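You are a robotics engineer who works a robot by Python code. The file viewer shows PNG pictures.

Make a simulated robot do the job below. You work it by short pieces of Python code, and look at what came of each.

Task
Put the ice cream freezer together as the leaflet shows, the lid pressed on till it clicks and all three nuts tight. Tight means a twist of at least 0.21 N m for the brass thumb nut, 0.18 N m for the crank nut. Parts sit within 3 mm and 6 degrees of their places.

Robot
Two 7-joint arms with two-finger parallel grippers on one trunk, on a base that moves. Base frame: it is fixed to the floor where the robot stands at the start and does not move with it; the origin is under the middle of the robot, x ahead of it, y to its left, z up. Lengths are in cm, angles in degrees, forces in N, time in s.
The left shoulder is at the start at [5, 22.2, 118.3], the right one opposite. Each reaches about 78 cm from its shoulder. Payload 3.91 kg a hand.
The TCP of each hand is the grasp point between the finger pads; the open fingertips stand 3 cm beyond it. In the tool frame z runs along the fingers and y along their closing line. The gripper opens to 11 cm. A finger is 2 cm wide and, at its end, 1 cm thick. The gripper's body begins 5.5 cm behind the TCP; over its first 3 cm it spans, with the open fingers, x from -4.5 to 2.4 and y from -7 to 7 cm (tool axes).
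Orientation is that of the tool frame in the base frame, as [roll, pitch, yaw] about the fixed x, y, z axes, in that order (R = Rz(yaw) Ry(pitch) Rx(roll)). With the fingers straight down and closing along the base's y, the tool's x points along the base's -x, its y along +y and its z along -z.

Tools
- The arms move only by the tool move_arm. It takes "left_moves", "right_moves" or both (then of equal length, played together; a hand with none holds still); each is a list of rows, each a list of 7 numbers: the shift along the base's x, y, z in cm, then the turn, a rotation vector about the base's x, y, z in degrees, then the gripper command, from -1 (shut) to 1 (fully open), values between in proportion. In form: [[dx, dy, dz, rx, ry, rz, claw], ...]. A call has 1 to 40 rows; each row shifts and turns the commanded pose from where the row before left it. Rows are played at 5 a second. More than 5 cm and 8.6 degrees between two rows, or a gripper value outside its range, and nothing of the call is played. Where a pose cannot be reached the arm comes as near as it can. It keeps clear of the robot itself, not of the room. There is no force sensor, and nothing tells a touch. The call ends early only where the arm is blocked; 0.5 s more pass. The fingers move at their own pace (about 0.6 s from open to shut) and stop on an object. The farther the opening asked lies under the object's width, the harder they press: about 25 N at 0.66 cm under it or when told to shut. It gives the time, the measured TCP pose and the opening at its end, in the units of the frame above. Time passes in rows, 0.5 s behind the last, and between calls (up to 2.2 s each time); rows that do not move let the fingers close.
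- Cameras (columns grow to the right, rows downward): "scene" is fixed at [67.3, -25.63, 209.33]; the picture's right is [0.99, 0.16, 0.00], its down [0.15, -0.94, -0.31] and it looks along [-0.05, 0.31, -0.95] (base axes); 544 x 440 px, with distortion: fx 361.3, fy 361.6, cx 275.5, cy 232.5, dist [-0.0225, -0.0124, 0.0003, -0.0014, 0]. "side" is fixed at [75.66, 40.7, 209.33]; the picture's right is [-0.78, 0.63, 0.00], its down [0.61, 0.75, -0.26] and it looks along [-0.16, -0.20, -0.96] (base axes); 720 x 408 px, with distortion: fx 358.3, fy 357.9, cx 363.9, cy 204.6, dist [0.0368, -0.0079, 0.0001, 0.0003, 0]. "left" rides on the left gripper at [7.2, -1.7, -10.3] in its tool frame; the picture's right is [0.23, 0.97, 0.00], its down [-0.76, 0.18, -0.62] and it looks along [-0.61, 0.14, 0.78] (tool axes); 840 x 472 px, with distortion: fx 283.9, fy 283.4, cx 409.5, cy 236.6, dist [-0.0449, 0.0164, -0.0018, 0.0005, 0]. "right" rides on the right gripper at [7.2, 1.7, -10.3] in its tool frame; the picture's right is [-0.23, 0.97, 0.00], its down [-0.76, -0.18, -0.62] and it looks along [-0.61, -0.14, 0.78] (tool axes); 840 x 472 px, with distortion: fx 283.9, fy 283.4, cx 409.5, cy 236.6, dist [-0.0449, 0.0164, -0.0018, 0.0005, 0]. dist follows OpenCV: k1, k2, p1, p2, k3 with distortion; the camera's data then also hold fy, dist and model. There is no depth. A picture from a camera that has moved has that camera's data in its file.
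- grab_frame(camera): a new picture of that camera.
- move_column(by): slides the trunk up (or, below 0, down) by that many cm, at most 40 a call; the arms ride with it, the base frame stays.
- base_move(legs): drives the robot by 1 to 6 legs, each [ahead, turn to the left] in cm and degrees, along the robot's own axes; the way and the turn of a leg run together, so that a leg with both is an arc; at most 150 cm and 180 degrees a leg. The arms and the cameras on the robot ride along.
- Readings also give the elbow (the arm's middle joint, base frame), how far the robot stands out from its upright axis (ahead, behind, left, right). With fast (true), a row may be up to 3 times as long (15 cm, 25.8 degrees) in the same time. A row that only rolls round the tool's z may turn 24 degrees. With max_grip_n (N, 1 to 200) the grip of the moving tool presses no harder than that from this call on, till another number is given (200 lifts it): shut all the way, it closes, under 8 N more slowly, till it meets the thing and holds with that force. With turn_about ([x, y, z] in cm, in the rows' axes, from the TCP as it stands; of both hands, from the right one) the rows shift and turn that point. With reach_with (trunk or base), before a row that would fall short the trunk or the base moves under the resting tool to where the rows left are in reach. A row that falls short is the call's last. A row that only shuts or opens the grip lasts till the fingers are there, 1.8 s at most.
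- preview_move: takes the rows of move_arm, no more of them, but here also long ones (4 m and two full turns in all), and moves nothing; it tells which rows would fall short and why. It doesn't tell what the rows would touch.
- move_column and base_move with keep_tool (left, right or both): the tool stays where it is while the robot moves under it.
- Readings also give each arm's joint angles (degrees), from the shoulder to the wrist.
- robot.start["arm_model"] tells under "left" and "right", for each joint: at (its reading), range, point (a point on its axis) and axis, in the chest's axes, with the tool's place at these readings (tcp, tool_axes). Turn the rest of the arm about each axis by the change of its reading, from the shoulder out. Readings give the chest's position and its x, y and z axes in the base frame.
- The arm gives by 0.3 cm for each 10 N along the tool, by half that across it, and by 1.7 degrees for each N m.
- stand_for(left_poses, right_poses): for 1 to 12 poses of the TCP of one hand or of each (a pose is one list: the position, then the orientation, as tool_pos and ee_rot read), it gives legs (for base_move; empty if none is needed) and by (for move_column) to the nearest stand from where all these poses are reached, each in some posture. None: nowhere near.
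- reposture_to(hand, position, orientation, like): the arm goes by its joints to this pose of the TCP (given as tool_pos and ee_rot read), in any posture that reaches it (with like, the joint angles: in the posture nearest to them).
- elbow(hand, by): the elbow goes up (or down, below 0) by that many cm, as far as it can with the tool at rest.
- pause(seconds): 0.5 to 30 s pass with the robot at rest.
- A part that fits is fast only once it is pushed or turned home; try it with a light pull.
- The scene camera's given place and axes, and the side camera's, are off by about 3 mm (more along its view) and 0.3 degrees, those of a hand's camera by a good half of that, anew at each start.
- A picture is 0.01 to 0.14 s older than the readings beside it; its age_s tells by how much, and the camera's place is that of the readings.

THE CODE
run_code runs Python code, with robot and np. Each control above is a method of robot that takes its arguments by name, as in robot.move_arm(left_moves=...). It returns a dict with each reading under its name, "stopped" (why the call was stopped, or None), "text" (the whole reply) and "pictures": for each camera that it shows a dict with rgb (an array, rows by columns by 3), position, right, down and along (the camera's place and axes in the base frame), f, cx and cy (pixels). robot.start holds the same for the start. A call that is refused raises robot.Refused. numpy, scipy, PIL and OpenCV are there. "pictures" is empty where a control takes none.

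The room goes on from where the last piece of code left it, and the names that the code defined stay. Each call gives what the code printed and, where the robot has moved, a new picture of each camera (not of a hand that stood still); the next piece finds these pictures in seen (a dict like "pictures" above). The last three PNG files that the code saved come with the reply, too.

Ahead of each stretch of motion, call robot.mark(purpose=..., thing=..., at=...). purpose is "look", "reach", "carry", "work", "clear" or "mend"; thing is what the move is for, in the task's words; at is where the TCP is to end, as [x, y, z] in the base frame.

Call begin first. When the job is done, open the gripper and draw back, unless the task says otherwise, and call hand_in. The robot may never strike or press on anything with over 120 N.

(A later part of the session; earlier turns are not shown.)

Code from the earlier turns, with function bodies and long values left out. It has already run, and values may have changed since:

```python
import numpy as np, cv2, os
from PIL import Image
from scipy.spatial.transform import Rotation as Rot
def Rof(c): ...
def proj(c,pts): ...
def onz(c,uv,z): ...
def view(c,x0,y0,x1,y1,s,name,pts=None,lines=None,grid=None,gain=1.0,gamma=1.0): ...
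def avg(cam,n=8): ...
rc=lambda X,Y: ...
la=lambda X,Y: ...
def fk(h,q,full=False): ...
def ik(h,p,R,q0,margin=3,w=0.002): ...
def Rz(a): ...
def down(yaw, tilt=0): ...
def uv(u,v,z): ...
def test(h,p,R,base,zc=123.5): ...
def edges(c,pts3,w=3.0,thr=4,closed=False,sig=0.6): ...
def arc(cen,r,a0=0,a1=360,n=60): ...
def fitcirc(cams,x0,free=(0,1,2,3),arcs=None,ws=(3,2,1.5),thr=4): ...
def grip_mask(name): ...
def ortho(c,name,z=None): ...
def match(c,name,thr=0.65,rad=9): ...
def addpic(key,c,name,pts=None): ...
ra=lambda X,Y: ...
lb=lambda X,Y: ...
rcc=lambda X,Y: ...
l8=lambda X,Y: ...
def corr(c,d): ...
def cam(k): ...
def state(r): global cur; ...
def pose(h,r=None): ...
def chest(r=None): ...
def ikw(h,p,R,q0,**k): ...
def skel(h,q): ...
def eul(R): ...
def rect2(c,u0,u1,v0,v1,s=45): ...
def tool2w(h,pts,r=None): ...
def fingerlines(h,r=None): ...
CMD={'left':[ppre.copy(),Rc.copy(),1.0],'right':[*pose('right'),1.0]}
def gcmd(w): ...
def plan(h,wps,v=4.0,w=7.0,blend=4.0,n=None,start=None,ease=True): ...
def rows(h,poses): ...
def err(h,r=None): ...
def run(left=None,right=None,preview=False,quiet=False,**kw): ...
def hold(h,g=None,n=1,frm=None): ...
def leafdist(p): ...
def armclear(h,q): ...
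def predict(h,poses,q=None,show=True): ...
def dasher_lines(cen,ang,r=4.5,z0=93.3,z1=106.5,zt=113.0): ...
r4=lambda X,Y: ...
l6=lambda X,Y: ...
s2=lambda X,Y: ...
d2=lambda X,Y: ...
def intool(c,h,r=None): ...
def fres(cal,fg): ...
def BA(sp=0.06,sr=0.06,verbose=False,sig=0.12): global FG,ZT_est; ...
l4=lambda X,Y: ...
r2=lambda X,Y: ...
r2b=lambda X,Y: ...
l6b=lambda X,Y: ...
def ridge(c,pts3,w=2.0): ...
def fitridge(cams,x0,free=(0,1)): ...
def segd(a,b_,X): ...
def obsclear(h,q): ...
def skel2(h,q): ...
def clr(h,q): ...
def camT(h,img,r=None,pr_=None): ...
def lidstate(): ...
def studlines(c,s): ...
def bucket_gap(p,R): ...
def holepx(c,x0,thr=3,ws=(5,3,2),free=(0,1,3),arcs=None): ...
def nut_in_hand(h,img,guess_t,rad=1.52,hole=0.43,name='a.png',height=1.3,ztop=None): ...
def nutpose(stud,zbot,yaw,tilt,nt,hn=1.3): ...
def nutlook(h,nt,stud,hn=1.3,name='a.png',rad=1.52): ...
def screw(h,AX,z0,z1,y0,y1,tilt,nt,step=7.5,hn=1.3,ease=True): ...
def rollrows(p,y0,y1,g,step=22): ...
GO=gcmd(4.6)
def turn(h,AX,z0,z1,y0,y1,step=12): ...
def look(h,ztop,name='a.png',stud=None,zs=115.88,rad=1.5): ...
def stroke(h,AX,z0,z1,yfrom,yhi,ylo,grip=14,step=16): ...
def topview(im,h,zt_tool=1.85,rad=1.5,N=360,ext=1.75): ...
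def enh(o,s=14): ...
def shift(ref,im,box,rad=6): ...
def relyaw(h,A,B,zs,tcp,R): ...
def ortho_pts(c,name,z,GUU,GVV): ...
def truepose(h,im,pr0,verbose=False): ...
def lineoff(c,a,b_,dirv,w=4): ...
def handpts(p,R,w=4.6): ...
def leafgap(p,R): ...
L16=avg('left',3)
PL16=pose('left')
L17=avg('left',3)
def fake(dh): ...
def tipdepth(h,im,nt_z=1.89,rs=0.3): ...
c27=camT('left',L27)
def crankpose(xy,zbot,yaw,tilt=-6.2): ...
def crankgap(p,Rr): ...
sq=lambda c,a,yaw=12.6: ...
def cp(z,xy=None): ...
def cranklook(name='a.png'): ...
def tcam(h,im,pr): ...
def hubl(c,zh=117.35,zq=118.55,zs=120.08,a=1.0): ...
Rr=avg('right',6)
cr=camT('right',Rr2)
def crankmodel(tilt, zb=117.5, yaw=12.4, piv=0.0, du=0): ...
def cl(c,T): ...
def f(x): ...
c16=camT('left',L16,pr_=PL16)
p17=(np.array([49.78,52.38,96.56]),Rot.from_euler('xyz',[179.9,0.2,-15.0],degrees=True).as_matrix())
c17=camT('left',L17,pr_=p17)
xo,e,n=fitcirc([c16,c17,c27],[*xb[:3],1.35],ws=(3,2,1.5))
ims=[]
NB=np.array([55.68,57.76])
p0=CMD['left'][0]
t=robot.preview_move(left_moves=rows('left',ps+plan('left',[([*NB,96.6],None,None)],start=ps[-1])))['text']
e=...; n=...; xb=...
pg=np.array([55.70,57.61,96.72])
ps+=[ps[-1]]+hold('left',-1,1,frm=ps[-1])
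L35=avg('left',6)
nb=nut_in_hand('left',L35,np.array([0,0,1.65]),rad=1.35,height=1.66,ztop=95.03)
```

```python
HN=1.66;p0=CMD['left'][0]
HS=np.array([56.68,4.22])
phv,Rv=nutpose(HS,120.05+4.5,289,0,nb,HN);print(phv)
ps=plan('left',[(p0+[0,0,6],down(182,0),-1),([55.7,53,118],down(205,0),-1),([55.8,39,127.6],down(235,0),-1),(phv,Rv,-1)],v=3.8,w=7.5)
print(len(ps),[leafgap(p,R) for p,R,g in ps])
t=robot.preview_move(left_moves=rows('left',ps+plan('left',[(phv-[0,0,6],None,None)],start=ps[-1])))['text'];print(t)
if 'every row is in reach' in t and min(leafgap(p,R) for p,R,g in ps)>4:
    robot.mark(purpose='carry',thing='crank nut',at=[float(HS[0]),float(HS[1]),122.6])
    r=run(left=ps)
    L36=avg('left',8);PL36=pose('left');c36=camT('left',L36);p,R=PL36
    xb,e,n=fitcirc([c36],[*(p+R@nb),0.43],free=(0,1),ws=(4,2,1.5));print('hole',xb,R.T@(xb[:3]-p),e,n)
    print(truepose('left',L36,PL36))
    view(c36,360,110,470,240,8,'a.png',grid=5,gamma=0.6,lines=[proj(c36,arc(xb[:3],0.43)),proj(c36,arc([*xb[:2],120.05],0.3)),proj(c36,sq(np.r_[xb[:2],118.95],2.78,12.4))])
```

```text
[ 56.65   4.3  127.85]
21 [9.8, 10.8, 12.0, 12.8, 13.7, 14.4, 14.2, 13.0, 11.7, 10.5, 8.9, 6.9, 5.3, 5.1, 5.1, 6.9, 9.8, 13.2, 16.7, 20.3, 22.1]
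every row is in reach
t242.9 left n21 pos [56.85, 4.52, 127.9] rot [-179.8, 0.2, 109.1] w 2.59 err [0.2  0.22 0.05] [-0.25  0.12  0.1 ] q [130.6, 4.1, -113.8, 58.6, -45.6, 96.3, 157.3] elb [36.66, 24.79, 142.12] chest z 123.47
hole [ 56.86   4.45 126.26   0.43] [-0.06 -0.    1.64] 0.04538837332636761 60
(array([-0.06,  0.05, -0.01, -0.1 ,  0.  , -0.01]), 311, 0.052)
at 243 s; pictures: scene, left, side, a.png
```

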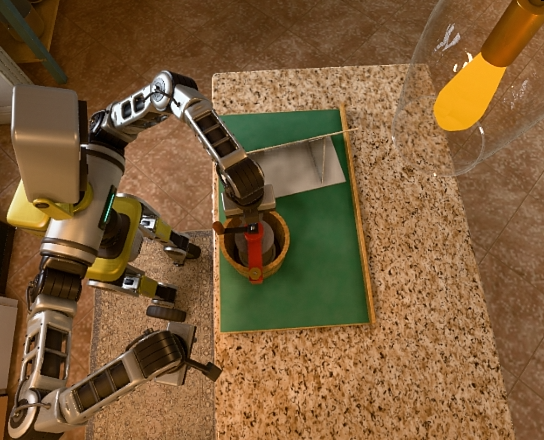

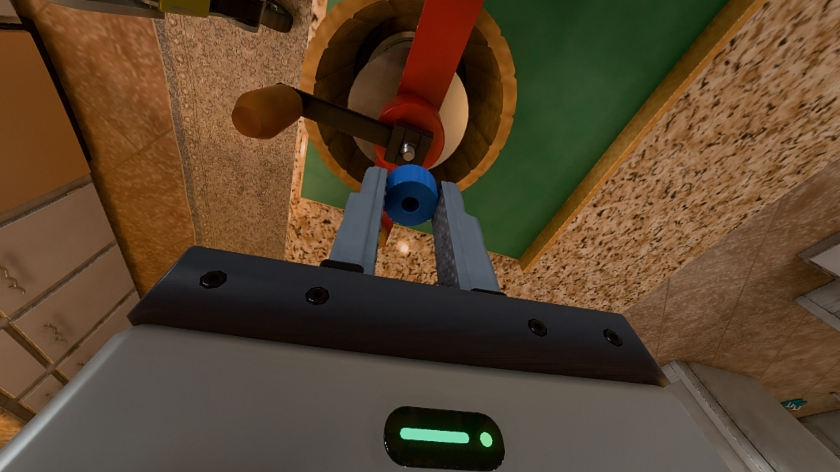

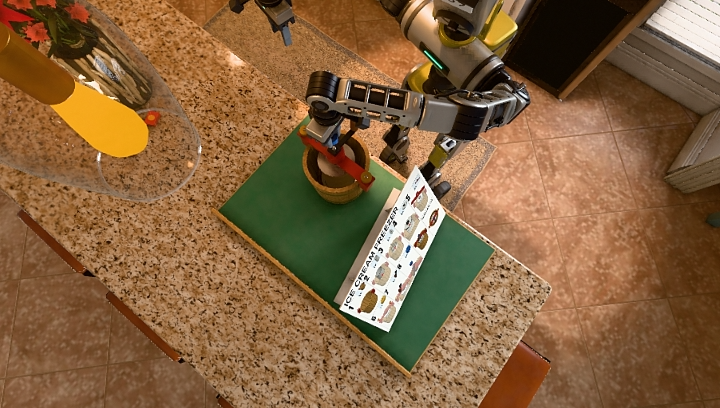

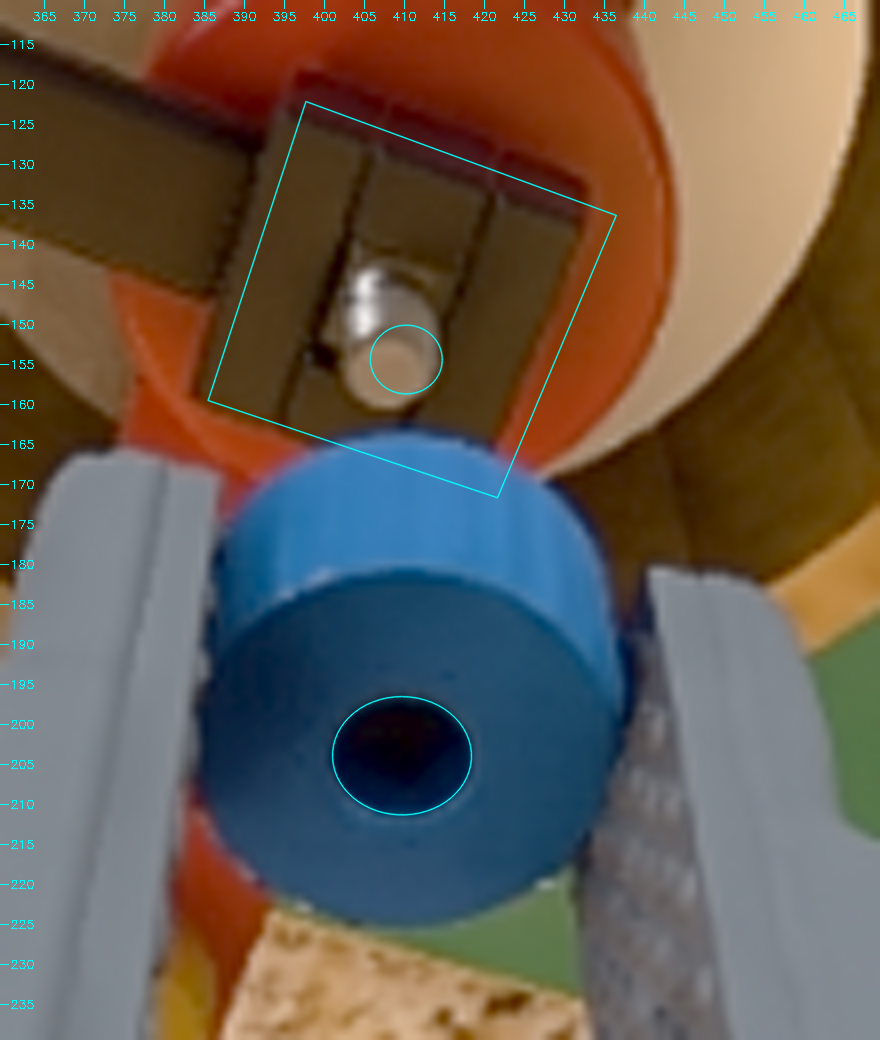

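```python
s=onz(c36,np.array([(408.0,156.0)]),120.05)[0];d=s[:2]-xb[:2];print(s,d)
nb=np.array([-0.06,0,1.64])
pc=CMD['left'][0][:2]+d
AXB=pc+(Rv@nb)[:2];print('axis in commanded terms',AXB)
ps=plan('left',[([*pc,123.9],Rv,-1)],v=1.5)
ps+=plan('left',[([*pc,122.75],Rv,-1)],v=0.4,start=ps[-1],ease=False)
r=run(left=ps)
def bluelook(name='a.png',zt=1.64):
    im=avg('left',5);pr=pose('left');tp=truepose('left',im,pr);print('true',tp)
    pt=(pr[0]+tp[0][3:],Rot.from_rotvec(np.radians(tp[0][:3])).as_matrix()@pr[1]) if tp is not None else pr
    c=camT('left',im,pr_=pt);p,R=pt
    x,e,n=fitcirc([c],[*(p+R@[0,0,zt]),0.43],free=(0,1),ws=(4,2,1.5));print('nut top',x[:3],'underside',round(x[2]-HN,2),'in tool',R.T@(x[:3]-p))
    a=view(c,350,120,470,240,6,None,grid=10,gamma=0.6);b=view(c,390,184,430,224,18,None,grid=5,gamma=0.45)
    Image.fromarray(np.hstack([a,b])).save(name)
    rr=avg('right',3);view(rr,0,140,130,290,4,'b.png',grid=10,gamma=0.55,lines=cl(cr,crankmodel(0)))
    return im,pt
L37,PL37=bluelook()
```

```text
[ 56.79   4.28 120.05] [-0.07 -0.17]
axis in commanded terms [56.6   4.07]
t244.8 left n7 pos [56.66, 4.18, 122.72] rot [-179.8, 0.0, 109.1] w 2.59 err [ 0.08  0.05 -0.03] [-0.07  0.19  0.1 ] q [127.8, 6.2, -115.5, 67.1, -47.7, 88.8, 160.7] elb [37.58, 26.06, 141.02] chest z 123.47
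true (array([-0.1 ,  0.04,  0.01, -0.01,  0.14,  0.08]), 259, 0.049)
nut top [ 56.66   4.25 121.16] underside 119.5 in tool [-0.07 -0.    1.64]
at 245 s; pictures: scene, left, side, a.png, b.png
```

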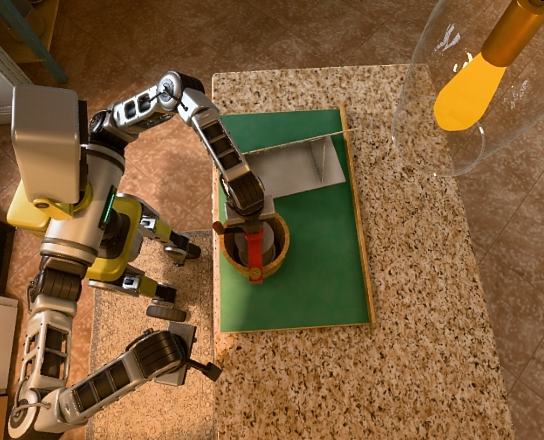

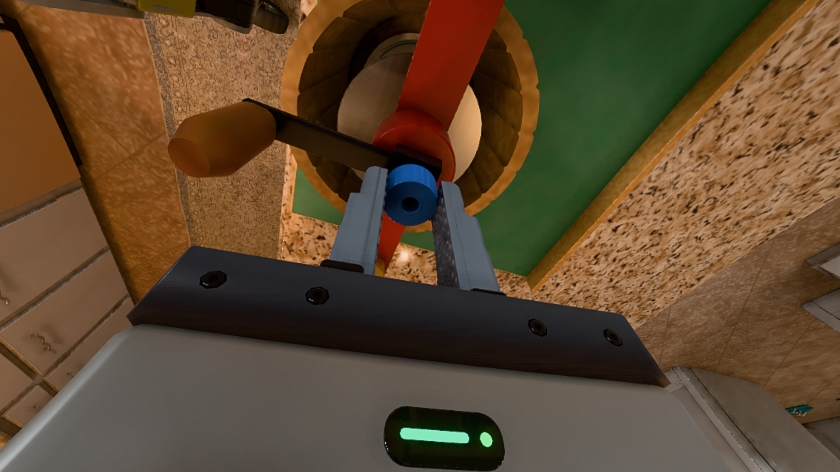

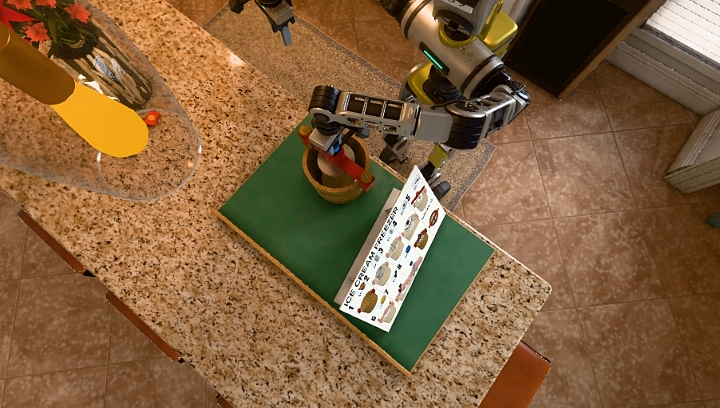

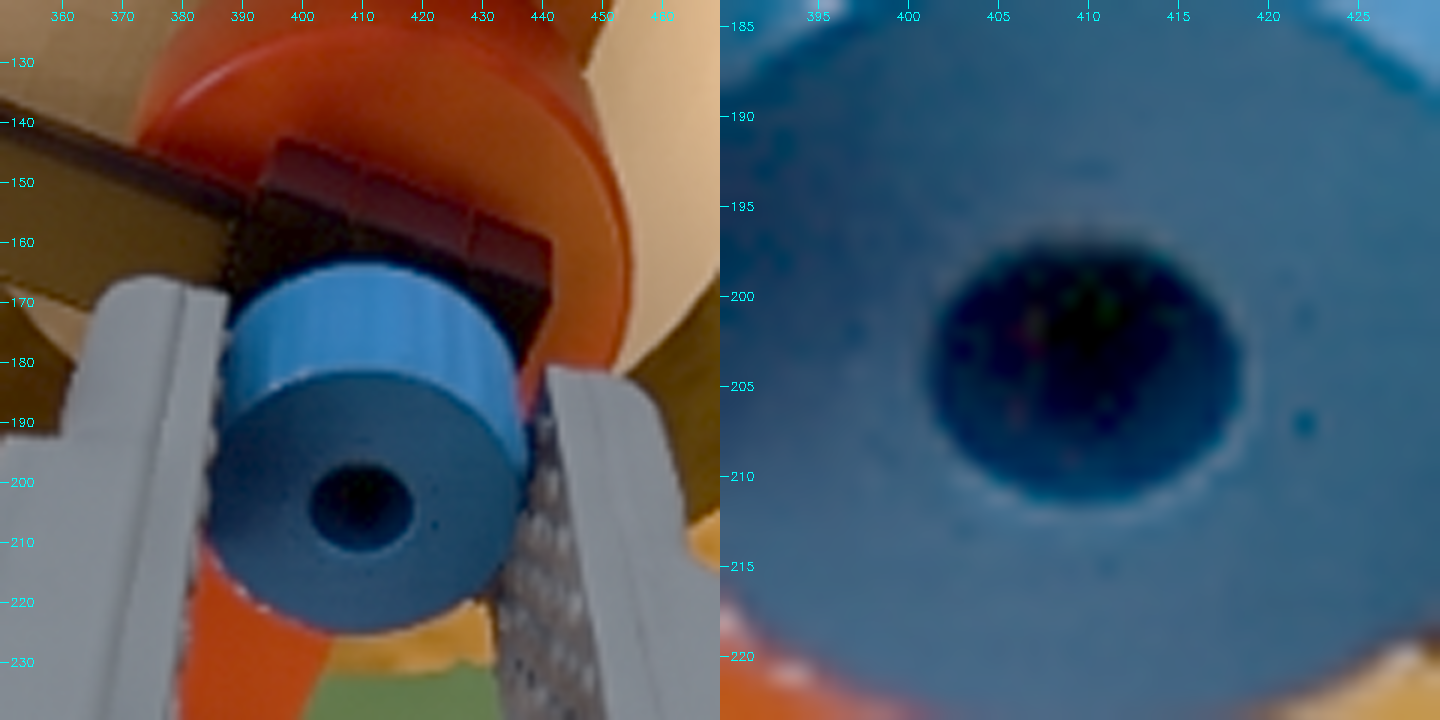

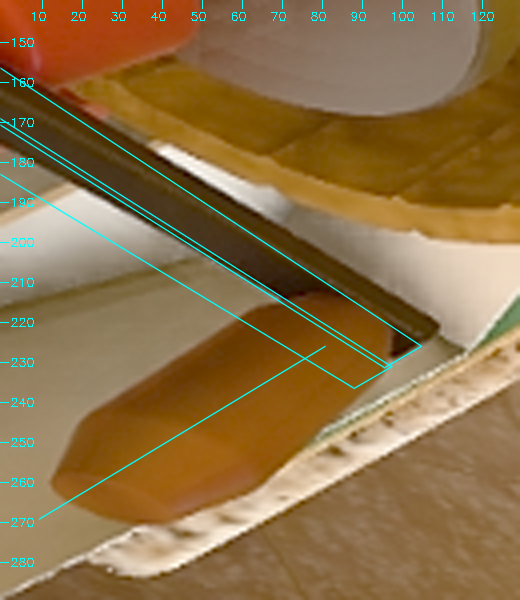

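```python
r=run(left=plan('left',[([*pc,122.25],Rv,-1)],v=0.25,ease=False))
L38,PL38=bluelook()
```

```text
t245.4 left n2 pos [56.64, 4.24, 122.55] rot [-179.9, 0.1, 109.1] w 2.59 err [0.06 0.11 0.3 ] [-0.13  0.06  0.1 ] q [127.7, 6.3, -115.5, 67.3, -47.8, 88.6, 160.8] elb [37.66, 26.17, 140.86] chest z 123.48
true (array([-0.05,  0.06,  0.01,  0.01,  0.13,  0.14]), 260, 0.05)
nut top [ 56.65   4.32 121.05] underside 119.39 in tool [-0.05 -0.01  1.64]
at 245 s; pictures: scene, side, a.png, b.png
```

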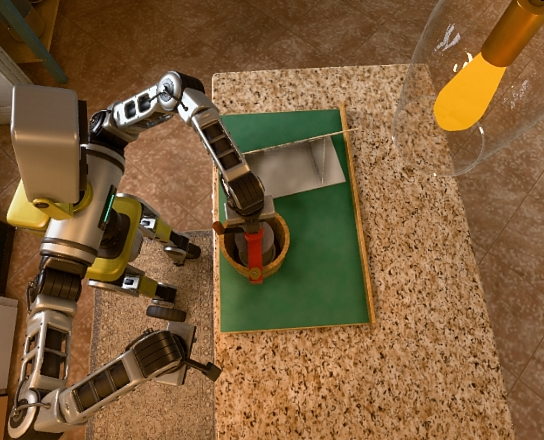

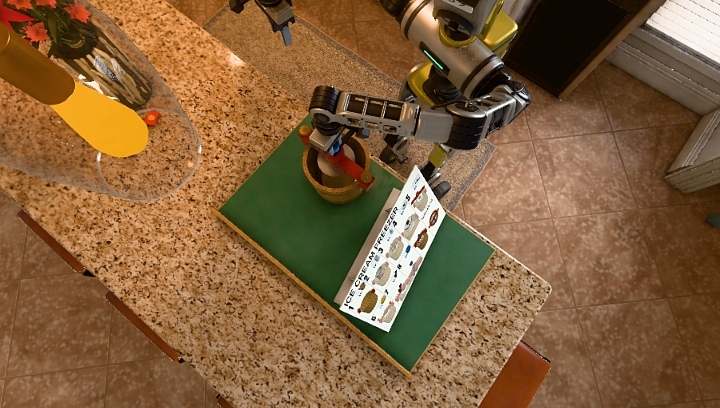

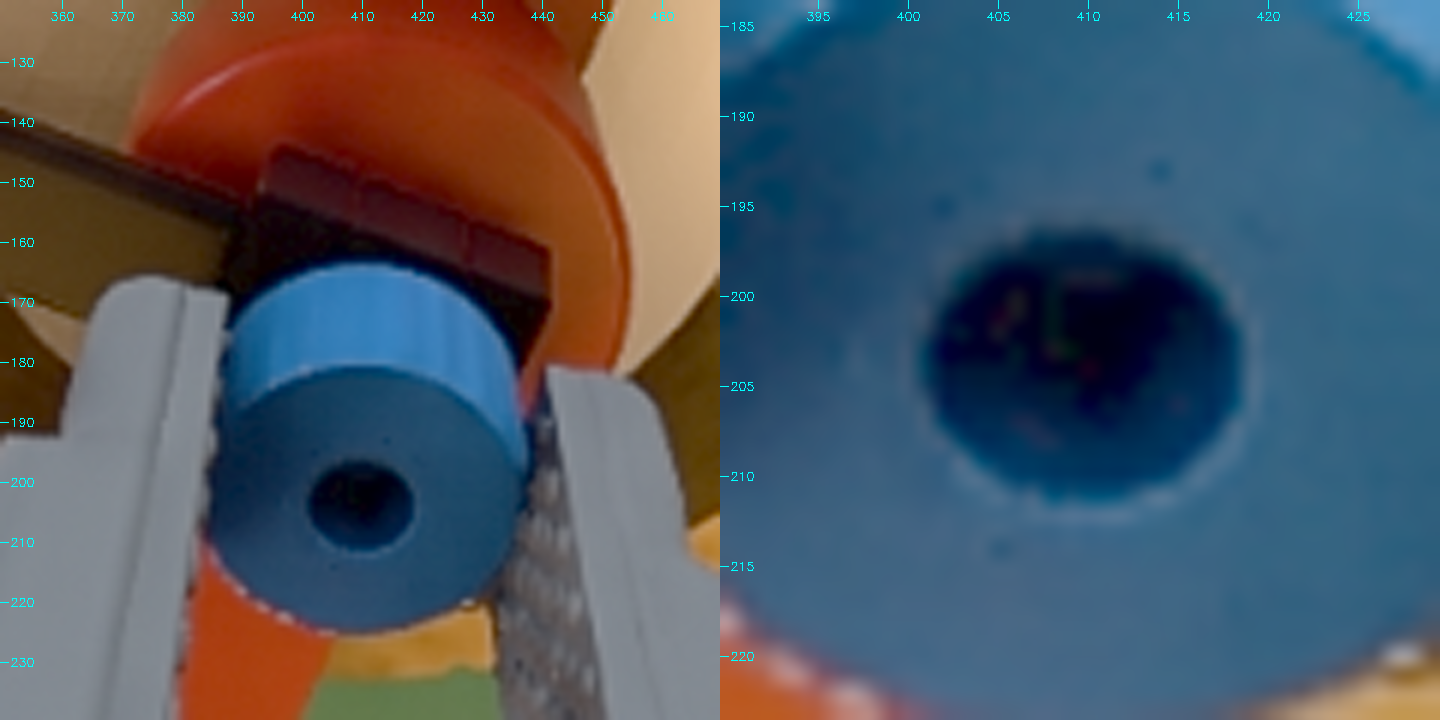

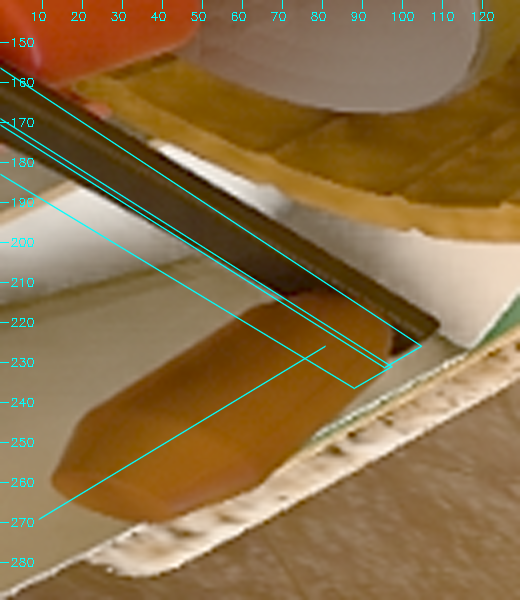

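```python
AXB=np.array([56.61,4.11])
robot.mark(purpose='work',thing='crank nut',at=[float(AXB[0]),float(AXB[1]),122.0])
ps=turn('left',AXB,122.32,122.24,289,-41,step=14)
ps=[(p-(R@nb)*[1,1,0],R,g) for p,R,g in ps]
t=robot.preview_move(left_moves=rows('left',ps))['text'];print(t)
if 'every row is in reach' in t:
    r=run(left=ps)
    L39,PL39=bluelook()
```

```text
every row is in reach
t250.8 left n25 pos [56.53, 4.17, 122.36] rot [-179.8, 0.2, 139.4] w 2.59 err [-0.03  0.02  0.12] [-0.28 -0.02  0.4 ] q [109.9, 9.7, -84.7, 67.5, -74.6, 104.9, -159.9] elb [41.4, 27.23, 133.19] chest z 123.16
true (array([-0.07,  0.04,  0.02,  0.06,  0.21,  0.22]), 229, 0.049)
nut top [ 56.62   4.34 120.94] underside 119.28 in tool [-0.04 -0.01  1.64]
at 251 s; pictures: scene, left, side, a.png, b.png
```

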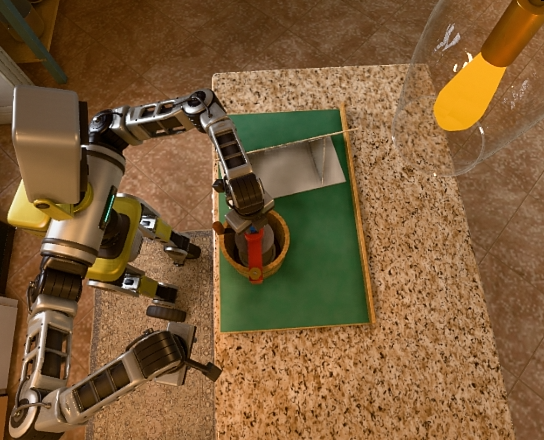

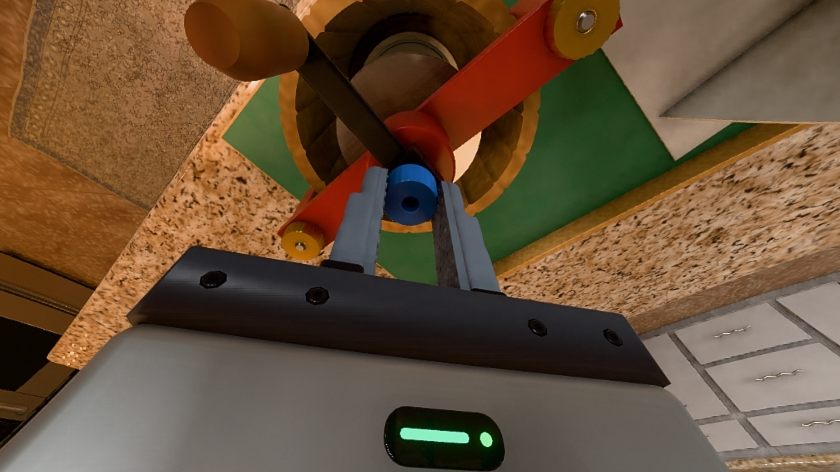

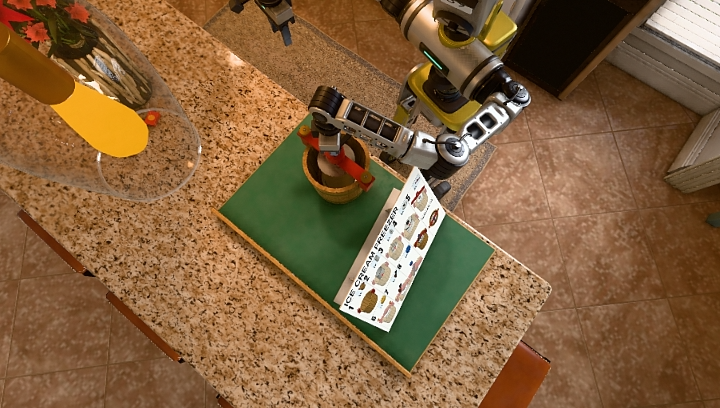

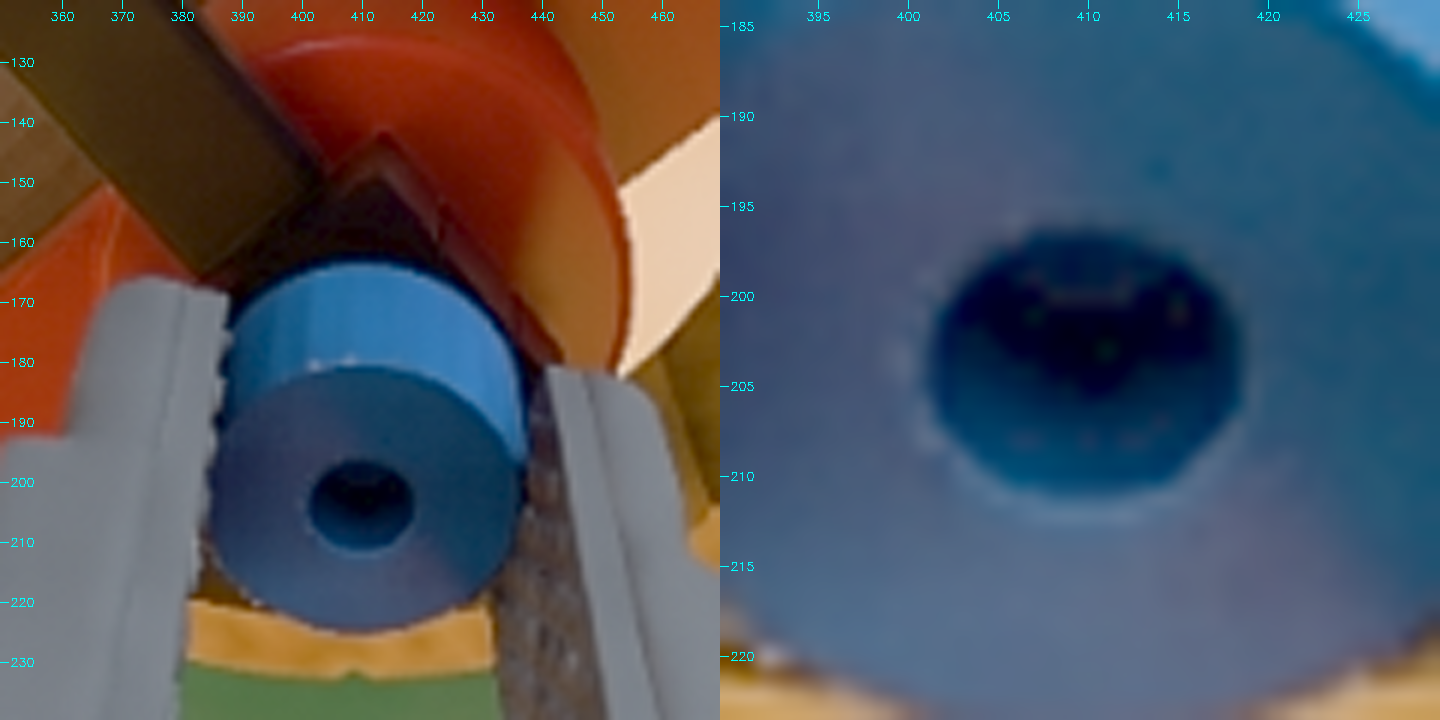

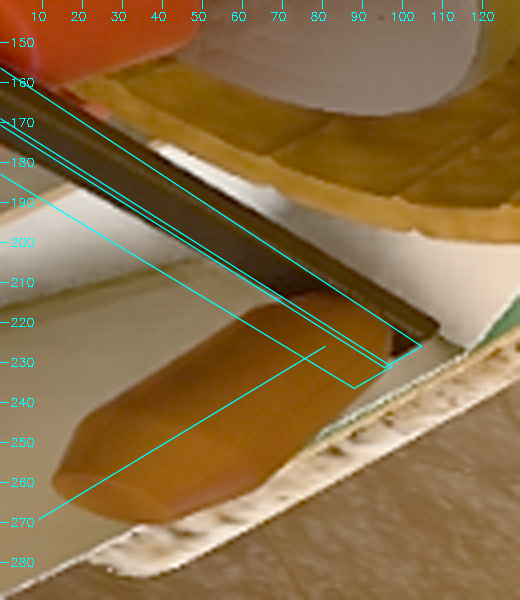

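```python
r=stroke('left',AXB,122.42,122.24,-41,289,-41,grip=14)
L40,PL40=bluelook()
```

```text
t256.2 left n19 pos [56.74, 4.17, 122.58] rot [179.9, 0.2, 109.0] w 2.61 err [0.13 0.06 0.16] [-0.16 -0.16  0.  ] q [132.2, 3.8, -123.7, 67.3, -40.0, 84.9, 157.1] elb [36.29, 24.72, 142.46] chest z 123.36
t261.0 left n22 pos [56.7, 4.29, 122.45] rot [-179.8, 0.2, 139.5] w 2.66 err [0.09 0.18 0.21] [-0.28 -0.02  0.5 ] q [110.1, 9.4, -85.0, 67.0, -74.4, 104.8, -160.2] elb [41.43, 27.45, 133.77] chest z 123.17
true (array([-0.  , -0.04, -0.1 , -0.03,  0.02,  0.1 ]), 230, 0.054)
nut top [ 56.58   4.36 120.91] underside 119.25 in tool [ 0.11 -0.01  1.64]
at 261 s; pictures: scene, side, a.png, b.png
```

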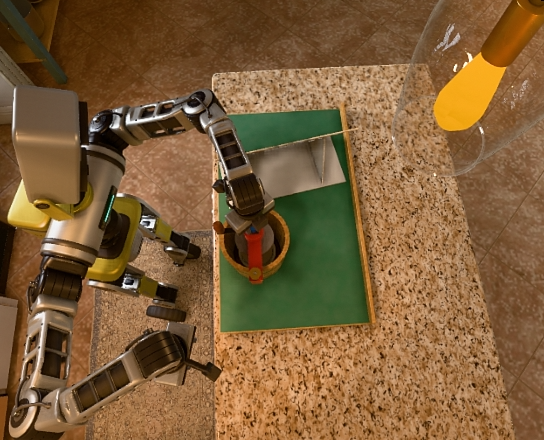

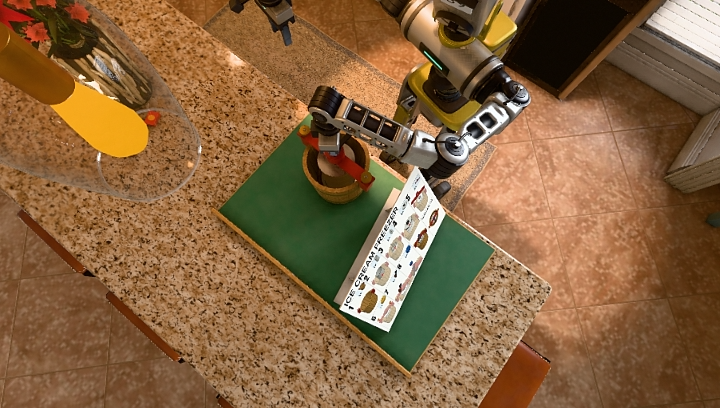

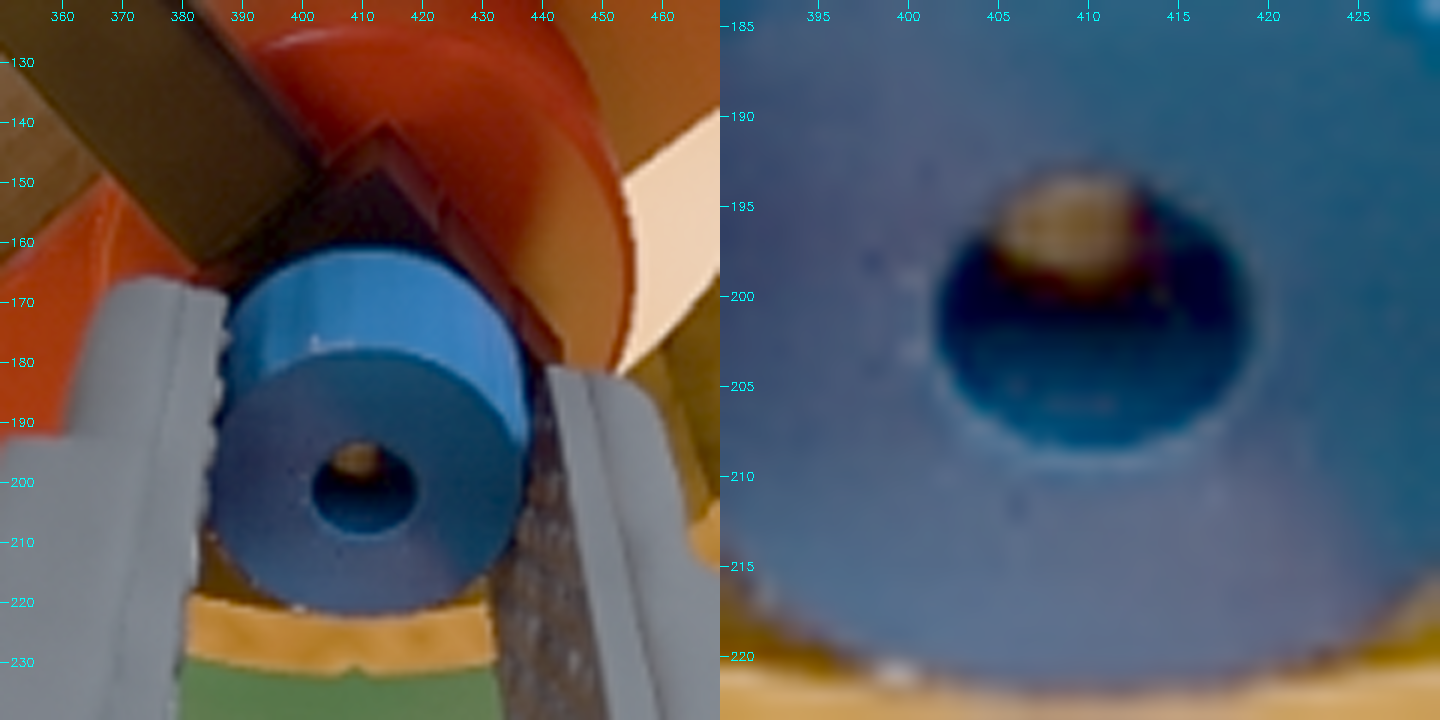

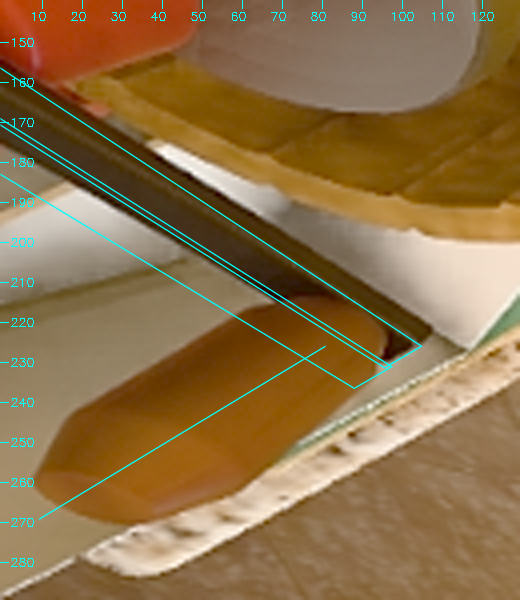

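```python
AXB=AXB+[-0.02,0.04]
r=stroke('left',AXB,122.25,122.08,-41,289,-41,grip=14)
L41,PL41=bluelook(zt=1.7)
print(relyaw('left',L40,L41,92.1,*PL40))
```

```text
t266.3 left n19 pos [56.6, 4.27, 122.28] rot [179.8, 0.2, 109.3] w 2.68 err [0.01 0.12 0.03] [-0.12 -0.25  0.3 ] q [132.2, 4.0, -123.9, 68.0, -40.1, 84.3, 157.4] elb [36.29, 24.81, 142.51] chest z 123.25
t271.1 left n22 pos [56.6, 4.24, 122.15] rot [-179.9, 0.1, 139.6] w 2.68 err [0.01 0.09 0.07] [-0.14 -0.01  0.6 ] q [109.2, 9.7, -84.4, 67.8, -75.2, 104.9, -159.6] elb [41.56, 27.41, 133.25] chest z 123.24
true (array([-0.11,  0.06, -0.17, -0.01,  0.13,  0.13]), 230, 0.041)
nut top [ 56.69   4.3  120.58] underside 118.92 in tool [-0.11  0.02  1.7 ]
(array([ 0.04,  0.12,  0.04, -0.07,  0.05, -0.27]), np.float64(0.026585639708571307), 500)
at 271 s; pictures: scene, side, a.png, b.png
```

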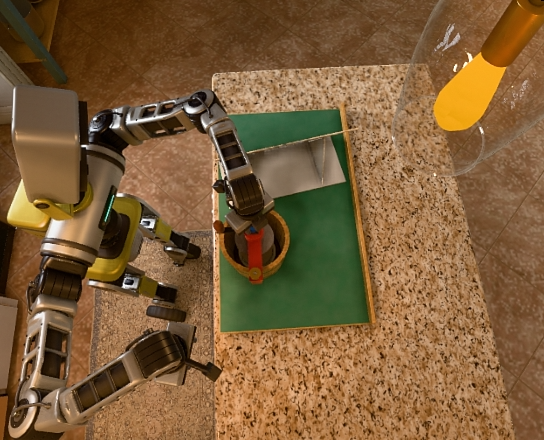

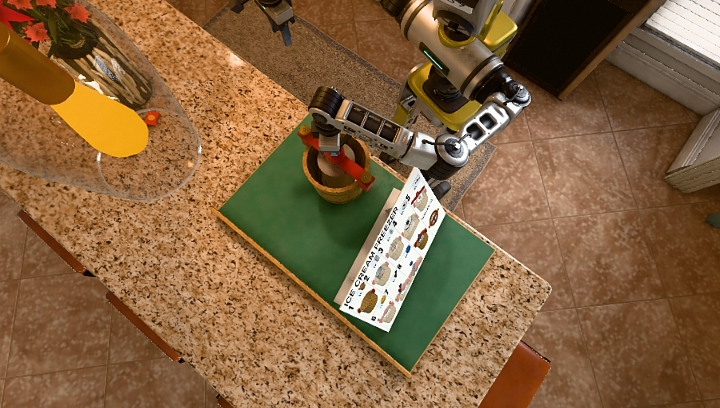

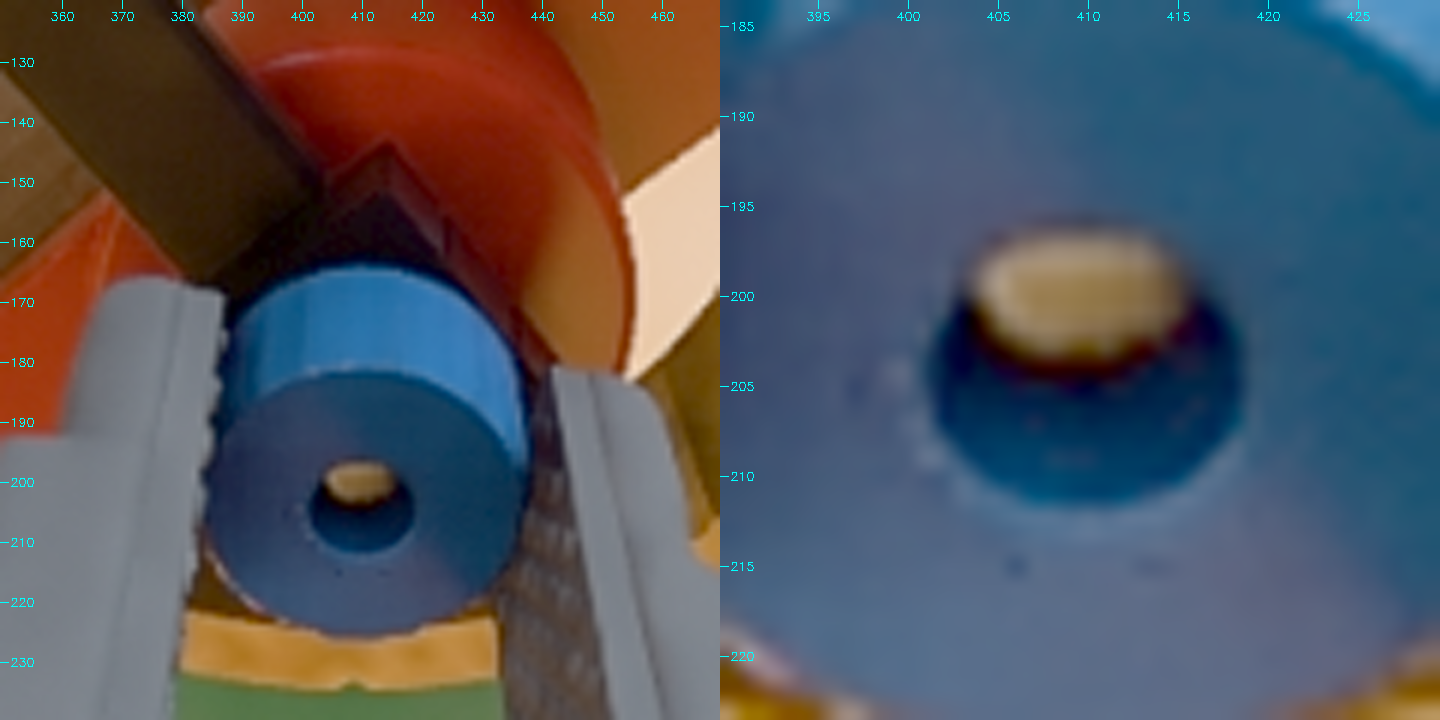

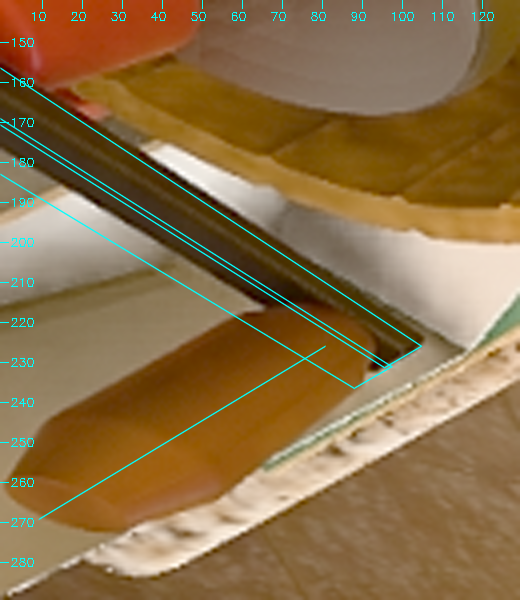

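```python
def tm(A,B,box,rad=25):
    g=lambda I:cv2.cvtColor(I['rgb'],cv2.COLOR_RGB2GRAY).astype(np.float32)
    a=g(A);b=cv2.copyMakeBorder(g(B),rad,rad,rad,rad,cv2.BORDER_REPLICATE);x0,y0,x1,y1=box
    rr=cv2.matchTemplate(b[y0:y1+2*rad,x0:x1+2*rad],a[y0:y1,x0:x1],cv2.TM_CCOEFF_NORMED);y,x=np.unravel_index(rr.argmax(),rr.shape)
    if min(x,y)==0 or max(x,y)==2*rad: return np.array([99,99.]),0
    sx=0.5*(rr[y,x-1]-rr[y,x+1])/(rr[y,x-1]-2*rr[y,x]+rr[y,x+1]);sy=0.5*(rr[y-1,x]-rr[y+1,x])/(rr[y-1,x]-2*rr[y,x]+rr[y+1,x])
    return np.array([x-rad+sx,y-rad+sy]),round(float(rr.max()),2)
def watch():
    im=avg('right',3);f_=tm(Rr,im,(35,20,120,85));k=tm(Rr,im,(8,240,60,278));ref=tm(Rr,im,(340,20,440,100))
    print('frame',f_,'knob',k,'counter',ref);return np.linalg.norm(f_[0]-ref[0]),k[0][0]
watch()
r=stroke('left',AXB,122.17,122.04,-41,289,49,grip=16)
fs,kn=watch()
y=49
while fs<4 and y>-35 and err('left')[1][2]<0.9:
    r=run(left=turn('left',AXB,122.03,122.02,y,y-45,step=12),max_grip_n=16);y-=45;fs,kn=watch()
L42,PL42=bluelook(zt=1.7)
if y==-41: print(relyaw('left',L41,L42,92.1,*PL41))
```

```text
frame (array([0.42, 0.62]), 0.92) knob (array([0.73, 0.14]), 0.9) counter (array([0.06, 0.13]), 0.99)
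t276.1 left n19 pos [56.62, 4.23, 122.16] rot [-179.8, 0.0, 109.3] w 2.7 err [ 0.03  0.08 -0.01] [-0.07  0.19  0.3 ] q [131.5, 4.1, -123.0, 67.8, -40.9, 84.9, 157.9] elb [36.73, 24.96, 142.24] chest z 123.3
t279.7 left n16 pos [56.56, 4.19, 122.02] rot [-179.7, 0.2, -130.6] w 2.71 err [-0.03  0.04 -0.02] [-0.04 -0.36  0.4 ] q [113.1, 9.9, -90.7, 68.1, -70.2, 101.2, -70.7] elb [41.04, 27.67, 134.56] chest z 123.1
frame (array([0.24, 0.67]), 0.93) knob (array([0.64, 0.11]), 0.95) counter (array([0.05, 0.11]), 0.99)
t281.0 left n5 pos [56.56, 4.19, 122.01] rot [-179.9, 0.2, -175.7] w 2.71 err [-0.03  0.04 -0.01] [-0.09 -0.21  0.3 ] q [110.8, 10.1, -87.3, 68.5, -73.1, 102.8, -114.9] elb [40.82, 27.67, 134.16] chest z 123.34
frame (array([0.32, 0.75]), 0.93) knob (array([0.78, 0.11]), 0.96) counter (array([0.09, 0.13]), 0.96)
t282.4 left n5 pos [56.57, 4.19, 121.99] rot [180.0, 0.1, 139.2] w 2.71 err [-0.02  0.04 -0.03] [-0.07 -0.08  0.2 ] q [108.5, 9.7, -83.5, 68.2, -76.2, 105.3, -159.5] elb [41.66, 27.61, 132.87] chest z 123.34
frame (array([0.33, 0.74]), 0.93) knob (array([0.65, 0.07]), 0.97) counter (array([0.08, 0.14]), 0.97)
true (array([-0.09,  0.02, -0.04,  0.03,  0.17,  0.18]), 228, 0.048)
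nut top [ 56.7    4.3  120.47] underside 118.81 in tool [-0.11  0.02  1.7 ]
(array([ 0.1 , -0.11, -0.27,  0.  , -0.02, -0.12]), np.float64(0.031659217737910694), 500)
at 282 s; pictures: scene, side, a.png, b.png
```

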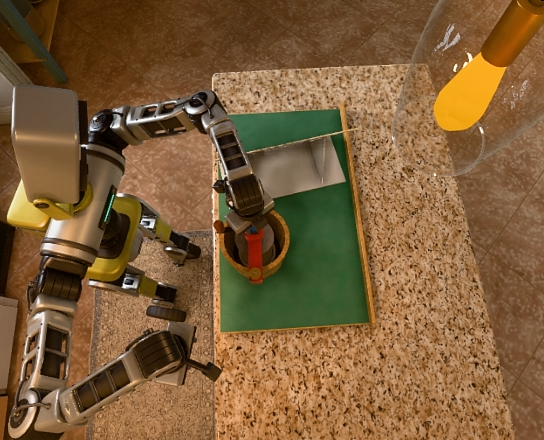

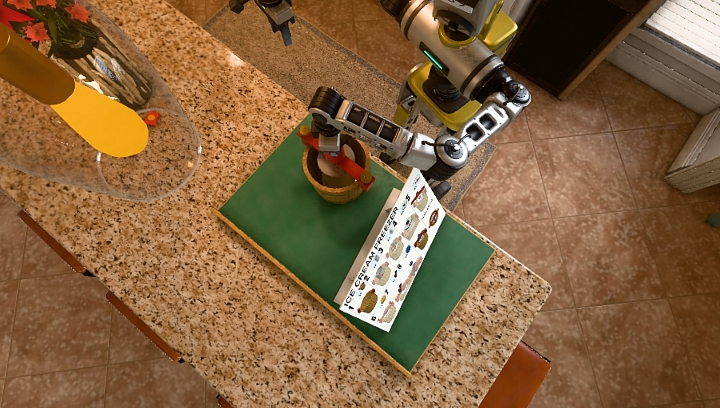

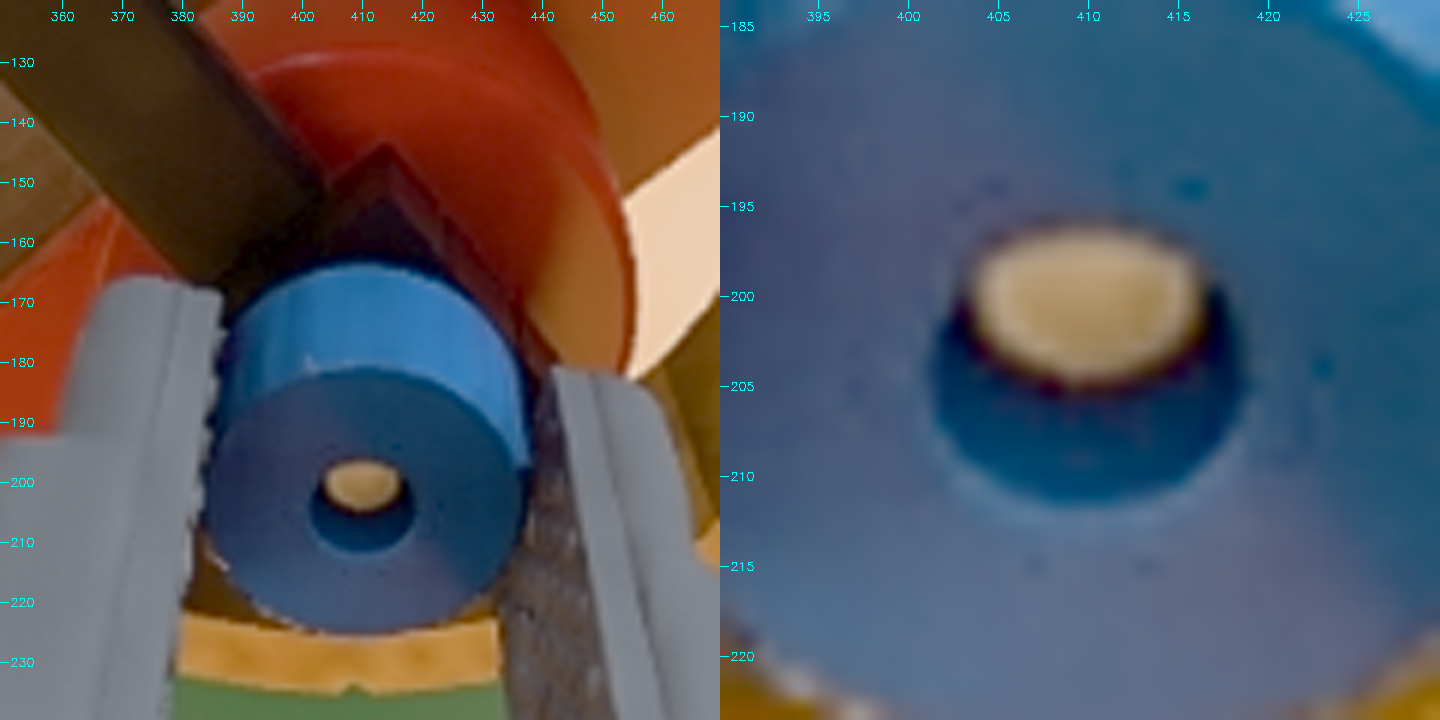

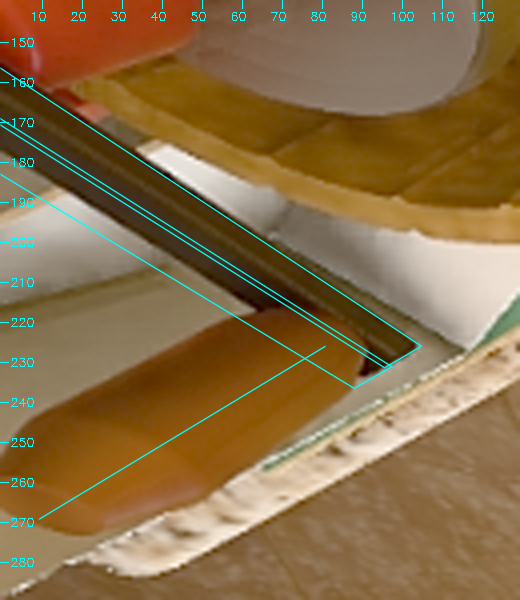

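```python
r=stroke('left',AXB,122.08,122.0,-41,289,209,grip=20)
fs,kn=watch()
y=209
while fs<4 and y>-5 and err('left')[1][2]<0.7:
    r=run(left=turn('left',AXB,122.0,122.0,y,y-40,step=12),max_grip_n=20);y-=40;fs,kn=watch()
L43,PL43=bluelook(zt=1.7);print(y)
```

```text
t287.1 left n19 pos [56.58, 4.16, 121.98] rot [-180.0, 0.3, 109.5] w 2.71 err [-0.01  0.01 -0.1 ] [-0.28 -0.1   0.5 ] q [130.7, 4.8, -121.7, 68.3, -42.4, 84.8, 158.9] elb [37.06, 25.29, 142.33] chest z 123.47
t288.7 left n6 pos [56.59, 4.27, 122.02] rot [-179.9, 0.1, 29.0] w 2.7 err [0.   0.12 0.02] [ 0.04  0.14 -0.  ] q [123.7, 8.0, -109.2, 68.0, -54.1, 91.1, 83.6] elb [38.69, 26.91, 139.39] chest z 123.39
frame (array([0.42, 0.57]), 0.91) knob (array([0.42, 0.21]), 0.97) counter (array([0.08, 0.13]), 0.99)
t290.0 left n5 pos [56.59, 4.29, 122.0] rot [-179.9, 0.4, -10.5] w 2.7 err [0.   0.14 0.  ] [0.17 0.37 0.5 ] q [120.2, 9.0, -103.2, 68.0, -59.4, 94.4, 46.1] elb [39.58, 27.29, 137.92] chest z 123.38
frame (array([0.39, 0.86]), 0.92) knob (array([0.55, 0.01]), 0.98) counter (array([0.07, 0.16]), 0.98)
t291.3 left n5 pos [56.64, 4.27, 121.99] rot [180.0, 0.2, -50.2] w 2.65 err [ 0.05  0.12 -0.01] [0.15 0.13 0.8 ] q [117.9, 9.3, -99.4, 67.8, -62.7, 96.4, 7.5] elb [39.99, 27.38, 136.95] chest z 123.36
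frame (array([0.13, 0.82]), 0.96) knob (array([0.33, 0.18]), 0.98) counter (array([0.01, 0.14]), 0.98)
true None
nut top [ 56.51   4.38 120.29] underside 118.63 in tool [-0.16  0.03  1.7 ]
129
at 291 s; pictures: scene, left, side, a.png, b.png
```

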